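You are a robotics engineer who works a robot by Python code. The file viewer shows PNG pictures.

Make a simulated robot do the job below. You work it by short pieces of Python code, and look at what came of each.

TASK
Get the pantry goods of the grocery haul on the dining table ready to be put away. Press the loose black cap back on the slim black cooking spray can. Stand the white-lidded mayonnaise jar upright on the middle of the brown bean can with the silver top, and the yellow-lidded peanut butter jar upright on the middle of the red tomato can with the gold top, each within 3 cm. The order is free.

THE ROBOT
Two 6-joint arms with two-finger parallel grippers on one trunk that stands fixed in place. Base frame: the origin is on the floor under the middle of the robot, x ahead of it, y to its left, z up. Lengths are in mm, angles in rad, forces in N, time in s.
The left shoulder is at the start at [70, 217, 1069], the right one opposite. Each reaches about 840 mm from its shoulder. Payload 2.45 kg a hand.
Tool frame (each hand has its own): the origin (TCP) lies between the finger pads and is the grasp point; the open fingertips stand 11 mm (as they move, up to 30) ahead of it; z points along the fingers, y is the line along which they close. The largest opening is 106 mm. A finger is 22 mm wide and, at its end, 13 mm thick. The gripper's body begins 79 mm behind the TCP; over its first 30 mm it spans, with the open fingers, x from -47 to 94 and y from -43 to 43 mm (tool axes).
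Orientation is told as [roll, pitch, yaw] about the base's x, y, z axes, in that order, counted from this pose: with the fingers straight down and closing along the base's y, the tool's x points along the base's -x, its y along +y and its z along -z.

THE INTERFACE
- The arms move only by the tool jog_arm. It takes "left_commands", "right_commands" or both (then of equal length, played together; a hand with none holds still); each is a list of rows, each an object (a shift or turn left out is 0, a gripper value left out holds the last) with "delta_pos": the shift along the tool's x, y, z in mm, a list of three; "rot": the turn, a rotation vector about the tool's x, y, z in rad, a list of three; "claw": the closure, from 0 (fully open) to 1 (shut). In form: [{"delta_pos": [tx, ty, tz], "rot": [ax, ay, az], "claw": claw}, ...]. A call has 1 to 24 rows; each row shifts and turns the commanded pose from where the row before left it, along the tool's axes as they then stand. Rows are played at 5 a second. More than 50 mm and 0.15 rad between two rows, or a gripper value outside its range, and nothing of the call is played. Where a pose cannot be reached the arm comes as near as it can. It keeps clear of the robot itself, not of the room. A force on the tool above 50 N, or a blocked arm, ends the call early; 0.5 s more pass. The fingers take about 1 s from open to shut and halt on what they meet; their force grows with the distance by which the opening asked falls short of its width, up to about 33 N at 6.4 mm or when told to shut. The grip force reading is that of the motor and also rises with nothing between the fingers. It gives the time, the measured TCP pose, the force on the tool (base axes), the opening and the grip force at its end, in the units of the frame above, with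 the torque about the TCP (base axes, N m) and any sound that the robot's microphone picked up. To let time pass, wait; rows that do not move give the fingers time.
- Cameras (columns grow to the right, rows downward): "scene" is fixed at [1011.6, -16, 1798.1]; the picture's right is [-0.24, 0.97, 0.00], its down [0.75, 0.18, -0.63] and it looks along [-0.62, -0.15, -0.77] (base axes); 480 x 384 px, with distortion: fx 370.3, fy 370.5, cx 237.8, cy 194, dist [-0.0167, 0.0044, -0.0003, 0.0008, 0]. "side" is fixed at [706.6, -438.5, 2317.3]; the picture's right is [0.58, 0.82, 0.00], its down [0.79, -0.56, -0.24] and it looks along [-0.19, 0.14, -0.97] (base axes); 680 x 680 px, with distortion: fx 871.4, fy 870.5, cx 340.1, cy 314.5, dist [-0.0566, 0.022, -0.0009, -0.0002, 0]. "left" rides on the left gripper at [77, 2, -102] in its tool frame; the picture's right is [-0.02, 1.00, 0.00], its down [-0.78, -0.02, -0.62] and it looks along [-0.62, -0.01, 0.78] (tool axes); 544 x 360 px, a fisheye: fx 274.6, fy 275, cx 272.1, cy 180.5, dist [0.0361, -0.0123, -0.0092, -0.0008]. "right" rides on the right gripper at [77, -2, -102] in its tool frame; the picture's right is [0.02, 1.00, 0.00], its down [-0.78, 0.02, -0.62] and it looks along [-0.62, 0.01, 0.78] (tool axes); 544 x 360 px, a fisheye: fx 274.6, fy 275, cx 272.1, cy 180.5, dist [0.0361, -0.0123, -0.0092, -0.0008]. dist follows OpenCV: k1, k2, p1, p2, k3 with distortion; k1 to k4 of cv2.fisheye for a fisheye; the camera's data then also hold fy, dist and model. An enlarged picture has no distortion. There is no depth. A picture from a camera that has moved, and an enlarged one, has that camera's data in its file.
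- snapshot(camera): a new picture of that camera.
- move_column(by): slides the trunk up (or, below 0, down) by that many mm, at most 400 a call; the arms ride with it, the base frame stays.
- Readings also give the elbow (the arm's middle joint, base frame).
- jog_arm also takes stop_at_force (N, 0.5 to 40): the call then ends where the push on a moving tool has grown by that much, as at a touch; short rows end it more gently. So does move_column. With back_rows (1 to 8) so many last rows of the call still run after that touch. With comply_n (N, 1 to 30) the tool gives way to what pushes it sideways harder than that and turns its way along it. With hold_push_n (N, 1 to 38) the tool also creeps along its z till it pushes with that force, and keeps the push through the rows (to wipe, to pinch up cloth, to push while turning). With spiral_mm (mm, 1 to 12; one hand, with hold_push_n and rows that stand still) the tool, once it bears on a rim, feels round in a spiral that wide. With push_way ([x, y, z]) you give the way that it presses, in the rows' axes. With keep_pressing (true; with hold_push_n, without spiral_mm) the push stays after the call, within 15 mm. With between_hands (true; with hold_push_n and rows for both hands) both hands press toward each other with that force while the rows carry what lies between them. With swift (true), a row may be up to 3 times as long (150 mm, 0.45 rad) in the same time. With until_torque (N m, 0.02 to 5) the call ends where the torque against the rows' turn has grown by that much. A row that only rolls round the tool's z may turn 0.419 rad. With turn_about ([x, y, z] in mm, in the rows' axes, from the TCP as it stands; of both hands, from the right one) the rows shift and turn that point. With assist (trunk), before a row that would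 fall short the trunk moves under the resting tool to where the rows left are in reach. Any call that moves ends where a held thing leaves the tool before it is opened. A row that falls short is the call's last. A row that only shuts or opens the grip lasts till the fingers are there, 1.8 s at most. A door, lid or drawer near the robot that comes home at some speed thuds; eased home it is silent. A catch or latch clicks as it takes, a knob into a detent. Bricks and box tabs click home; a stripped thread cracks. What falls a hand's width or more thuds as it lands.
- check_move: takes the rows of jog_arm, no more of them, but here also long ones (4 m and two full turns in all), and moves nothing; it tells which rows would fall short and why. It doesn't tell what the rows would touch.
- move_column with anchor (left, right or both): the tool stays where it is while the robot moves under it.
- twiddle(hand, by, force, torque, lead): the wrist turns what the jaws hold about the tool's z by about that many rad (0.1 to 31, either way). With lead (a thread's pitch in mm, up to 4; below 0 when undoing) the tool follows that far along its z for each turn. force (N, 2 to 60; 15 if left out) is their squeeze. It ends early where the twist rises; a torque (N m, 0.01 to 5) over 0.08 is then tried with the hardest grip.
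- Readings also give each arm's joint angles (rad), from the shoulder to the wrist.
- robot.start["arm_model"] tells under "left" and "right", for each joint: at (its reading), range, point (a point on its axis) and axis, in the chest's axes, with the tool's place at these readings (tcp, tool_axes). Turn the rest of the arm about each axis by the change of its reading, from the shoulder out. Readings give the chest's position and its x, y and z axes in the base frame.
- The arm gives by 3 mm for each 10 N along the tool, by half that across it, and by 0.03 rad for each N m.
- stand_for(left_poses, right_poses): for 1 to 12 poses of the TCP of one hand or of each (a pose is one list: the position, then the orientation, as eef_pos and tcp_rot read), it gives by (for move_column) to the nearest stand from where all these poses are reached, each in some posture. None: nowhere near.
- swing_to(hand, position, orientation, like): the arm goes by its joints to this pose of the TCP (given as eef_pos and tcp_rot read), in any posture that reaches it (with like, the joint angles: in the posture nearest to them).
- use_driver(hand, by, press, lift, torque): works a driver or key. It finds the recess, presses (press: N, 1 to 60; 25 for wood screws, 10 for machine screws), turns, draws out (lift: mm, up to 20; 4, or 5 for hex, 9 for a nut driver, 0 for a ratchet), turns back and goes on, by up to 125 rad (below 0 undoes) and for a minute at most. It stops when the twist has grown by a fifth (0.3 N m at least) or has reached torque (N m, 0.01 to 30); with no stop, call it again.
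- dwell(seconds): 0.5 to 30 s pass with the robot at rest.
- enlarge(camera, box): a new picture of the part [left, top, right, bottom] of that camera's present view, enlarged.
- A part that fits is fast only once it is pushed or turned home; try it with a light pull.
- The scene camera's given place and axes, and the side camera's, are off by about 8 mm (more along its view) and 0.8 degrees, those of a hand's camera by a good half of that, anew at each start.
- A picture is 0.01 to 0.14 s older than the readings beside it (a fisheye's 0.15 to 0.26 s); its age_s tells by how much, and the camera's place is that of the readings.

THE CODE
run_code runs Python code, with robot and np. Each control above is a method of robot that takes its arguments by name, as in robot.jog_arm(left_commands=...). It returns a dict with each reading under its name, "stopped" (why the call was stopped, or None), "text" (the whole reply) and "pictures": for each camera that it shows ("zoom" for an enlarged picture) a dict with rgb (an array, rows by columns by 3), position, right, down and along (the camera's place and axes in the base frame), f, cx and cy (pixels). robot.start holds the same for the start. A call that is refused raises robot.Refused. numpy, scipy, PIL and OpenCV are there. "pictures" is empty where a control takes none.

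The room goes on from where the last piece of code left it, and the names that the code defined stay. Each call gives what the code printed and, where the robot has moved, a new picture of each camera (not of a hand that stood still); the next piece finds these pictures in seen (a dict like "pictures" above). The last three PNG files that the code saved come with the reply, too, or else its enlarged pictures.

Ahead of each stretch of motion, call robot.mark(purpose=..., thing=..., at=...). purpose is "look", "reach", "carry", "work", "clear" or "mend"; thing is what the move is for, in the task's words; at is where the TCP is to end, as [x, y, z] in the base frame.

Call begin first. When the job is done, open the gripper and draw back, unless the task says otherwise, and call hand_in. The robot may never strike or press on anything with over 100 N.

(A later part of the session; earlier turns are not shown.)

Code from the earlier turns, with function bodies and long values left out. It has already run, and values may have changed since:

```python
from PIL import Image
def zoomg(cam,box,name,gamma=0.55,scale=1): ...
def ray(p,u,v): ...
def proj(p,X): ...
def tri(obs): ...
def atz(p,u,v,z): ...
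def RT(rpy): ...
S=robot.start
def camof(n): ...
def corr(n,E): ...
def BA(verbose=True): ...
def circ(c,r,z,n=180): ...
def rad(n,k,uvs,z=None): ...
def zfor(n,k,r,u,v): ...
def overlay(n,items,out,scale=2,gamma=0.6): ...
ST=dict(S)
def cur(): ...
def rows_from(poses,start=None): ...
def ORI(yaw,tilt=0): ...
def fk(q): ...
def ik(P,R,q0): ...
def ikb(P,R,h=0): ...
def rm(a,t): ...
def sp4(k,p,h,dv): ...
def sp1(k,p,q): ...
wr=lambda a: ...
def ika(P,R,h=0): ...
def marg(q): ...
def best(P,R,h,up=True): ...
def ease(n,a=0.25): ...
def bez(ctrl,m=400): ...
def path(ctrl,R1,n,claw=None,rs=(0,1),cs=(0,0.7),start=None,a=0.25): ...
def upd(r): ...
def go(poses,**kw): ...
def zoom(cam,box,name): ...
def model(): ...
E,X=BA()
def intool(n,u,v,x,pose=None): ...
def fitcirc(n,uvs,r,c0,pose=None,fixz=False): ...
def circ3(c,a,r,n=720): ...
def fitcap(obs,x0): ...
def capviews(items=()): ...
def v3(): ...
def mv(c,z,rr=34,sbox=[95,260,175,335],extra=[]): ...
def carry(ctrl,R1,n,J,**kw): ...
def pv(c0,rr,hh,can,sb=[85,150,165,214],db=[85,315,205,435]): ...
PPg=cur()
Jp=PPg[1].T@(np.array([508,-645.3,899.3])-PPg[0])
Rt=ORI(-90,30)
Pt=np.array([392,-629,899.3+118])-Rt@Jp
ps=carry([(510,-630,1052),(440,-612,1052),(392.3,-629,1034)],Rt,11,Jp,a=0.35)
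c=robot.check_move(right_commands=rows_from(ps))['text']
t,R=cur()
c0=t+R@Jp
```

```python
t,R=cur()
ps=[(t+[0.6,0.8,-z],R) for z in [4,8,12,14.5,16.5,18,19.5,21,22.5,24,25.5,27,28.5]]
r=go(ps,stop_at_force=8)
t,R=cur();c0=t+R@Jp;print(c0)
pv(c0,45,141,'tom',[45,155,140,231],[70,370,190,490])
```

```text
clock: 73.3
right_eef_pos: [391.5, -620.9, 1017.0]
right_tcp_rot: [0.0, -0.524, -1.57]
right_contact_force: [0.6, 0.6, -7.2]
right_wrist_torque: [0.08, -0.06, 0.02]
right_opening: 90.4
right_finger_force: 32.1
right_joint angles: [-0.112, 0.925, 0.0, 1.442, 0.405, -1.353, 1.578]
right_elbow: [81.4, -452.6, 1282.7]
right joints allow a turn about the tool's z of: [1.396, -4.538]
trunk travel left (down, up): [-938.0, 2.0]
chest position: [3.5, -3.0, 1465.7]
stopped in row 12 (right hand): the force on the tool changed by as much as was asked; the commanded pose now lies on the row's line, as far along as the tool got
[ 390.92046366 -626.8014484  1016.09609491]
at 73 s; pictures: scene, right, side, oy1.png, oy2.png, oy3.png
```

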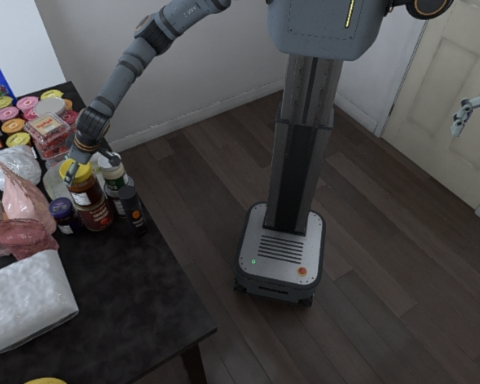

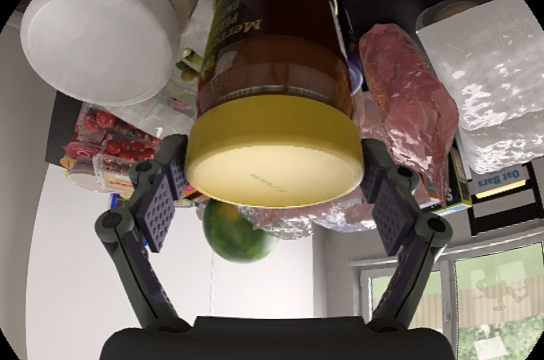

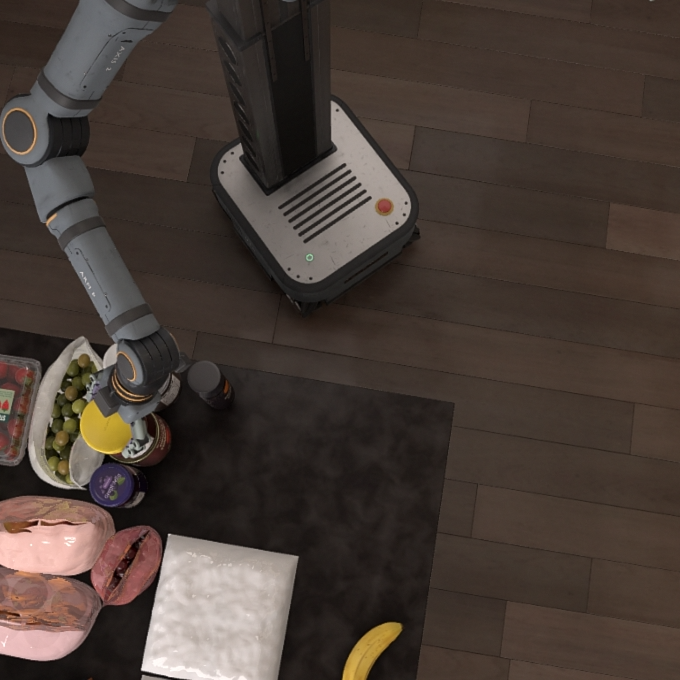

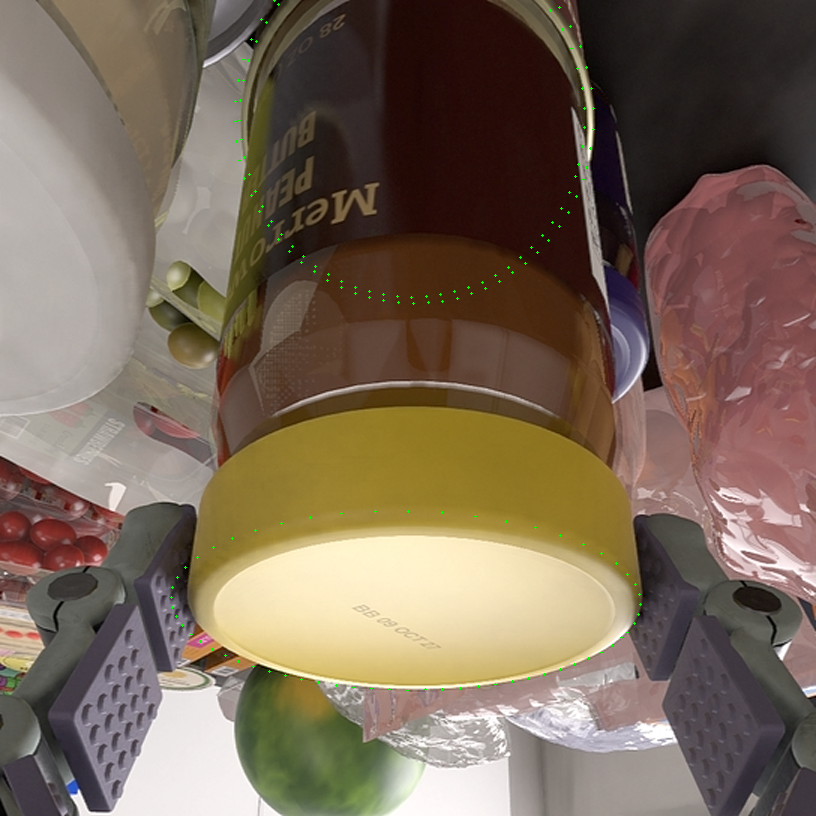

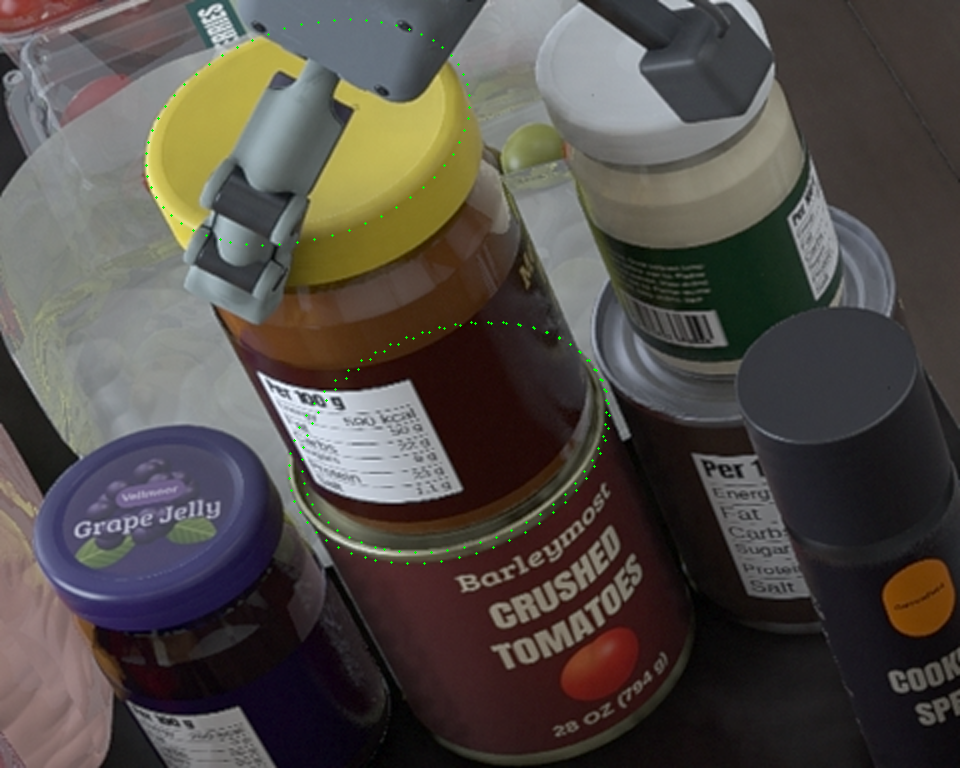

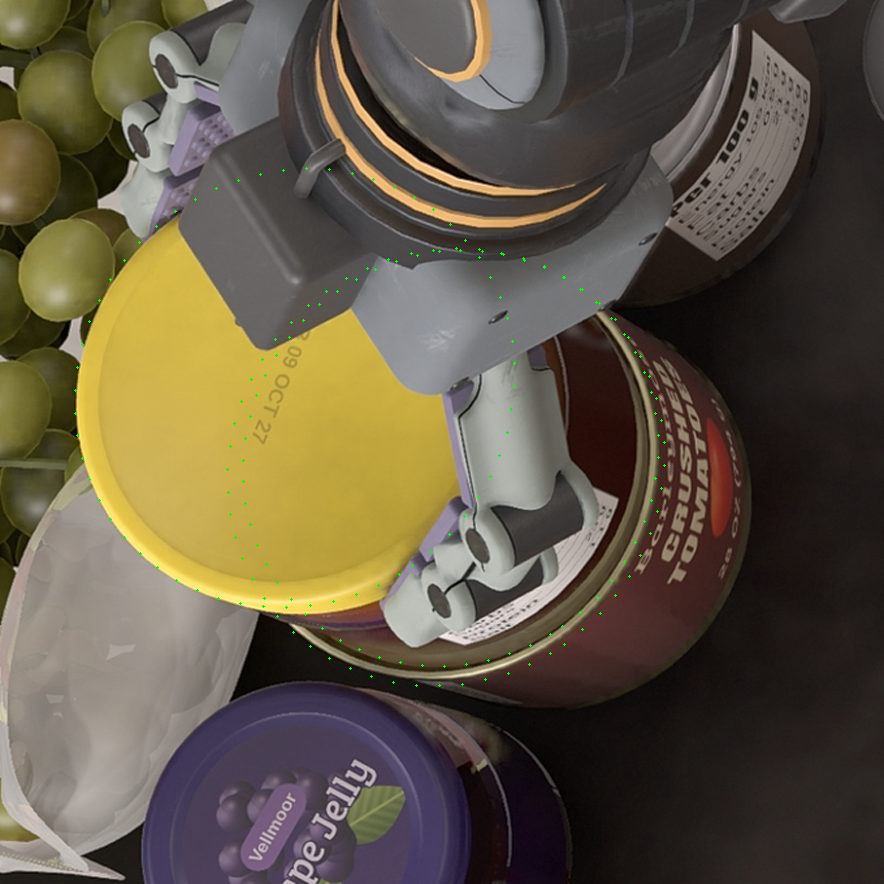

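```python
t,R=cur();Pe=t+[15,65,105]
robot.mark(purpose='clear',thing='yellow-lidded peanut butter jar',at=Pe.tolist())
r=go([(t+[0,0,-1.5],R),(t+[0,0,-3],R),(t+[0,0,-3],R),(t+[0,0,-3],R,0.0)])
assert r['stopped'] is None and ST['right_opening']>103
t,R=cur()
ps=path([t+[0,15,55],Pe],None,8,a=0.35)
c=robot.check_move(right_commands=rows_from(ps))['text'];assert 'every row' in c,c
r=go(ps)
its=[circ(X['tom'],44,1016),circ(X['bean'],34,993),circ(X['nozzle'],26.4,959),circ(X['jelly'],34,X['jelly'][2]),circ(X['tom'],49.5,873),circ(X['bean'],49.5,873)]
zoom('scene',[40,140,170,244],'f1');overlay('f1',its,'of1',2.2,gamma=0.7)
zoom('side',[60,325,260,525],'f2');overlay('f2',its,'of2',1.4,gamma=0.7)
a=robot.snapshot(camera='side')['pictures']['side']['rgb'].astype(int);b=S['pictures']['side']['rgb'].astype(int)
Image.fromarray(np.clip(np.abs(a-b)*3,0,255).astype(np.uint8)).save('diff.png')
```

```text
clock: 75.0
right_eef_pos: [392.4, -621.1, 1014.1]
right_tcp_rot: [-0.002, -0.526, -1.571]
right_contact_force: [0.9, -0.5, 0.1]
right_mean force: [-0.02, -0.32, -0.24]
right_wrist_torque: [0.04, 0.02, -0.02]
right_opening: 106.1
right_finger_force: 0.1
right_joint angles: [-0.099, 0.909, 0.0, 1.422, 0.389, -1.344, 1.566]
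right_elbow: [77.6, -451.6, 1283.3]
right joints allow a turn about the tool's z of: [1.396, -4.538]
trunk travel left (down, up): [-938.0, 2.0]
chest position: [2.3, -0.1, 1465.5]
clock: 77.0
right_eef_pos: [406.1, -556.2, 1120.9]
right_tcp_rot: [0.0, -0.526, -1.571]
right_contact_force: [0.3, -0.9, 0.2]
right_wrist_torque: [-0.01, 0.0, -0.01]
right_opening: 106.1
right_finger_force: 0.0
right_joint angles: [-0.131, 1.124, 0.0, 1.794, 0.592, -1.641, 1.761]
right_elbow: [81.7, -485.9, 1332.9]
right joints allow a turn about the tool's z of: [1.222, -4.712]
trunk travel left (down, up): [-938.0, 2.0]
chest position: [2.3, -0.1, 1465.5]
at 77 s; pictures: scene, right, side, of1.png, of2.png, diff.png
```

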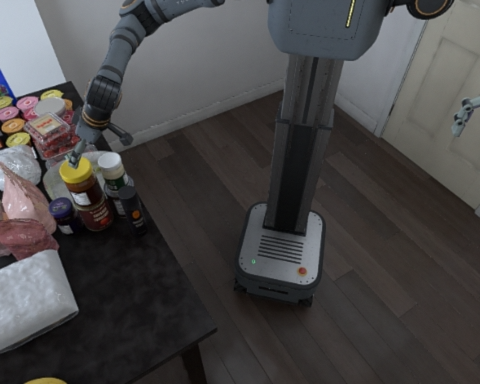

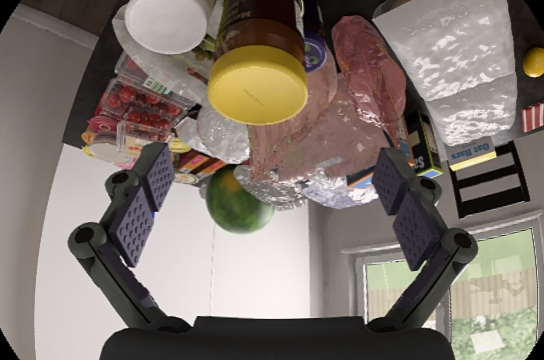

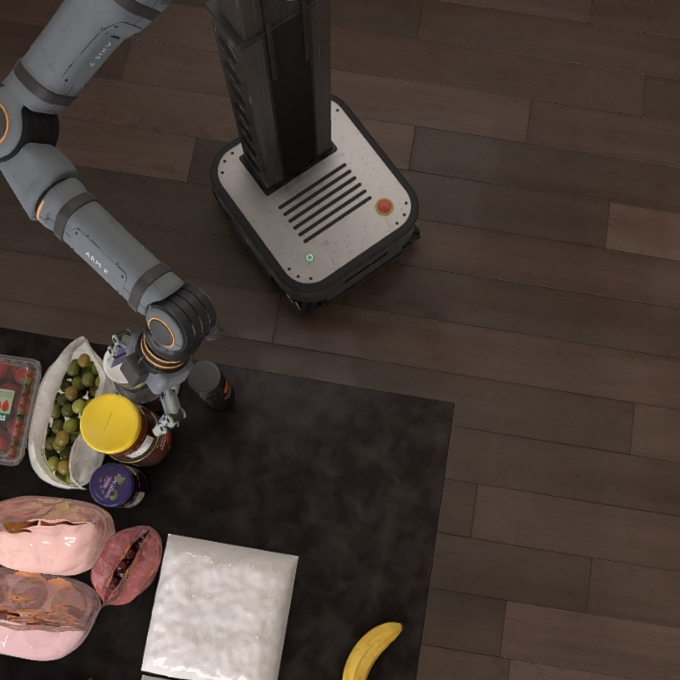

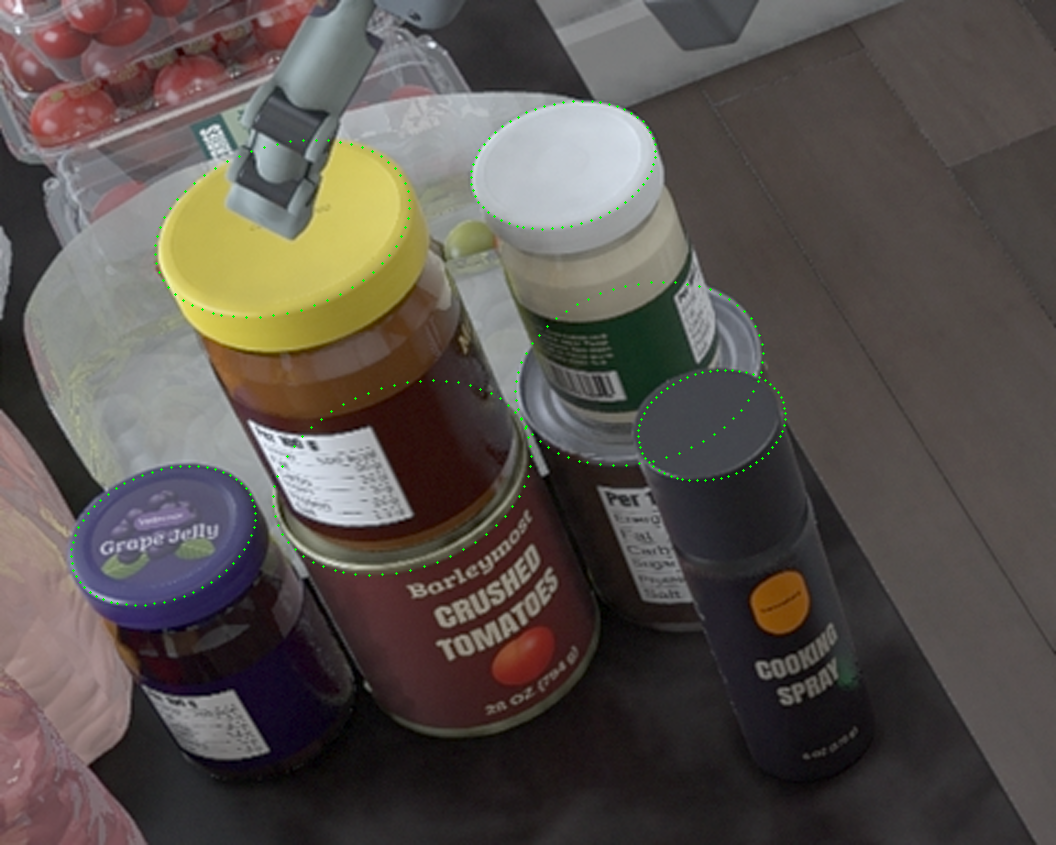

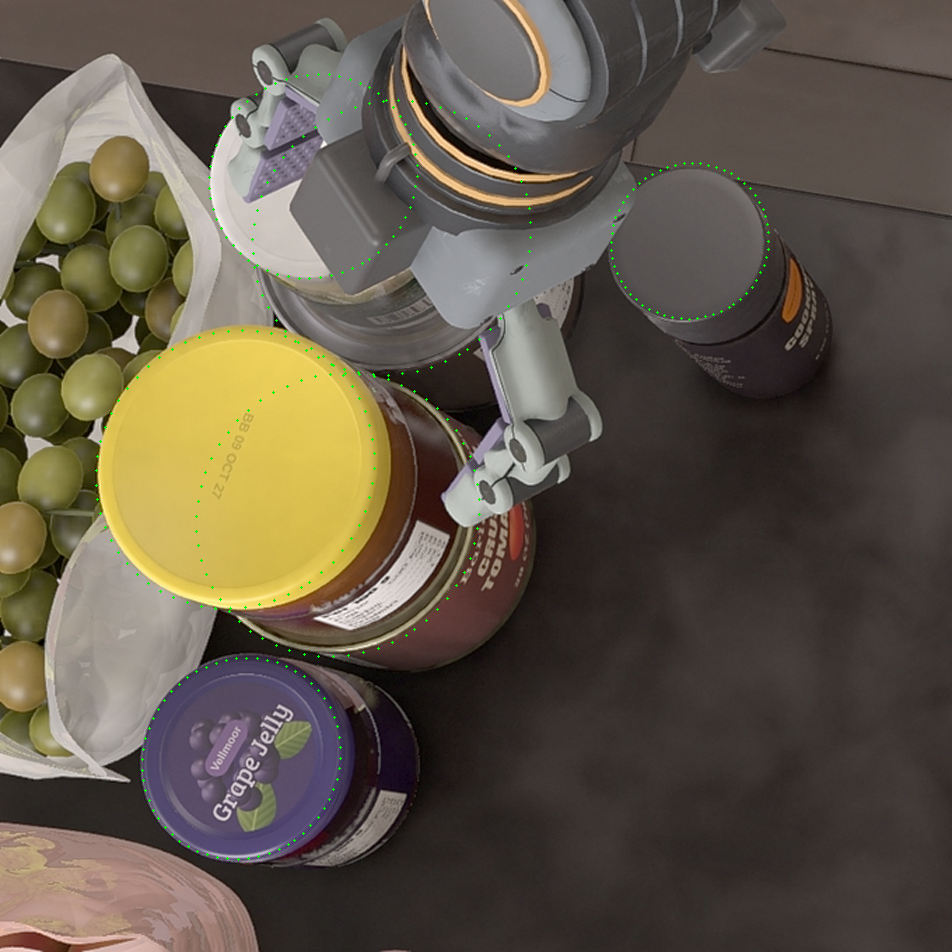

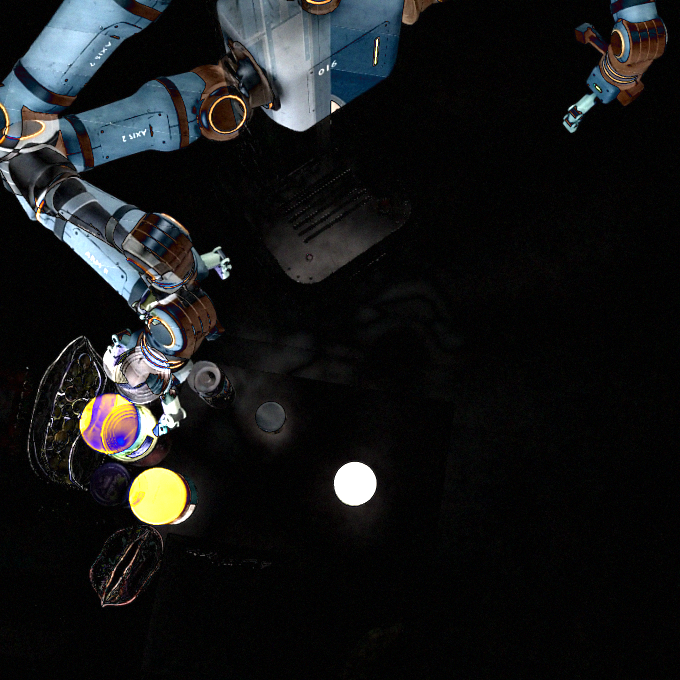

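Request:
hand_in()

```text
Handed in.
```

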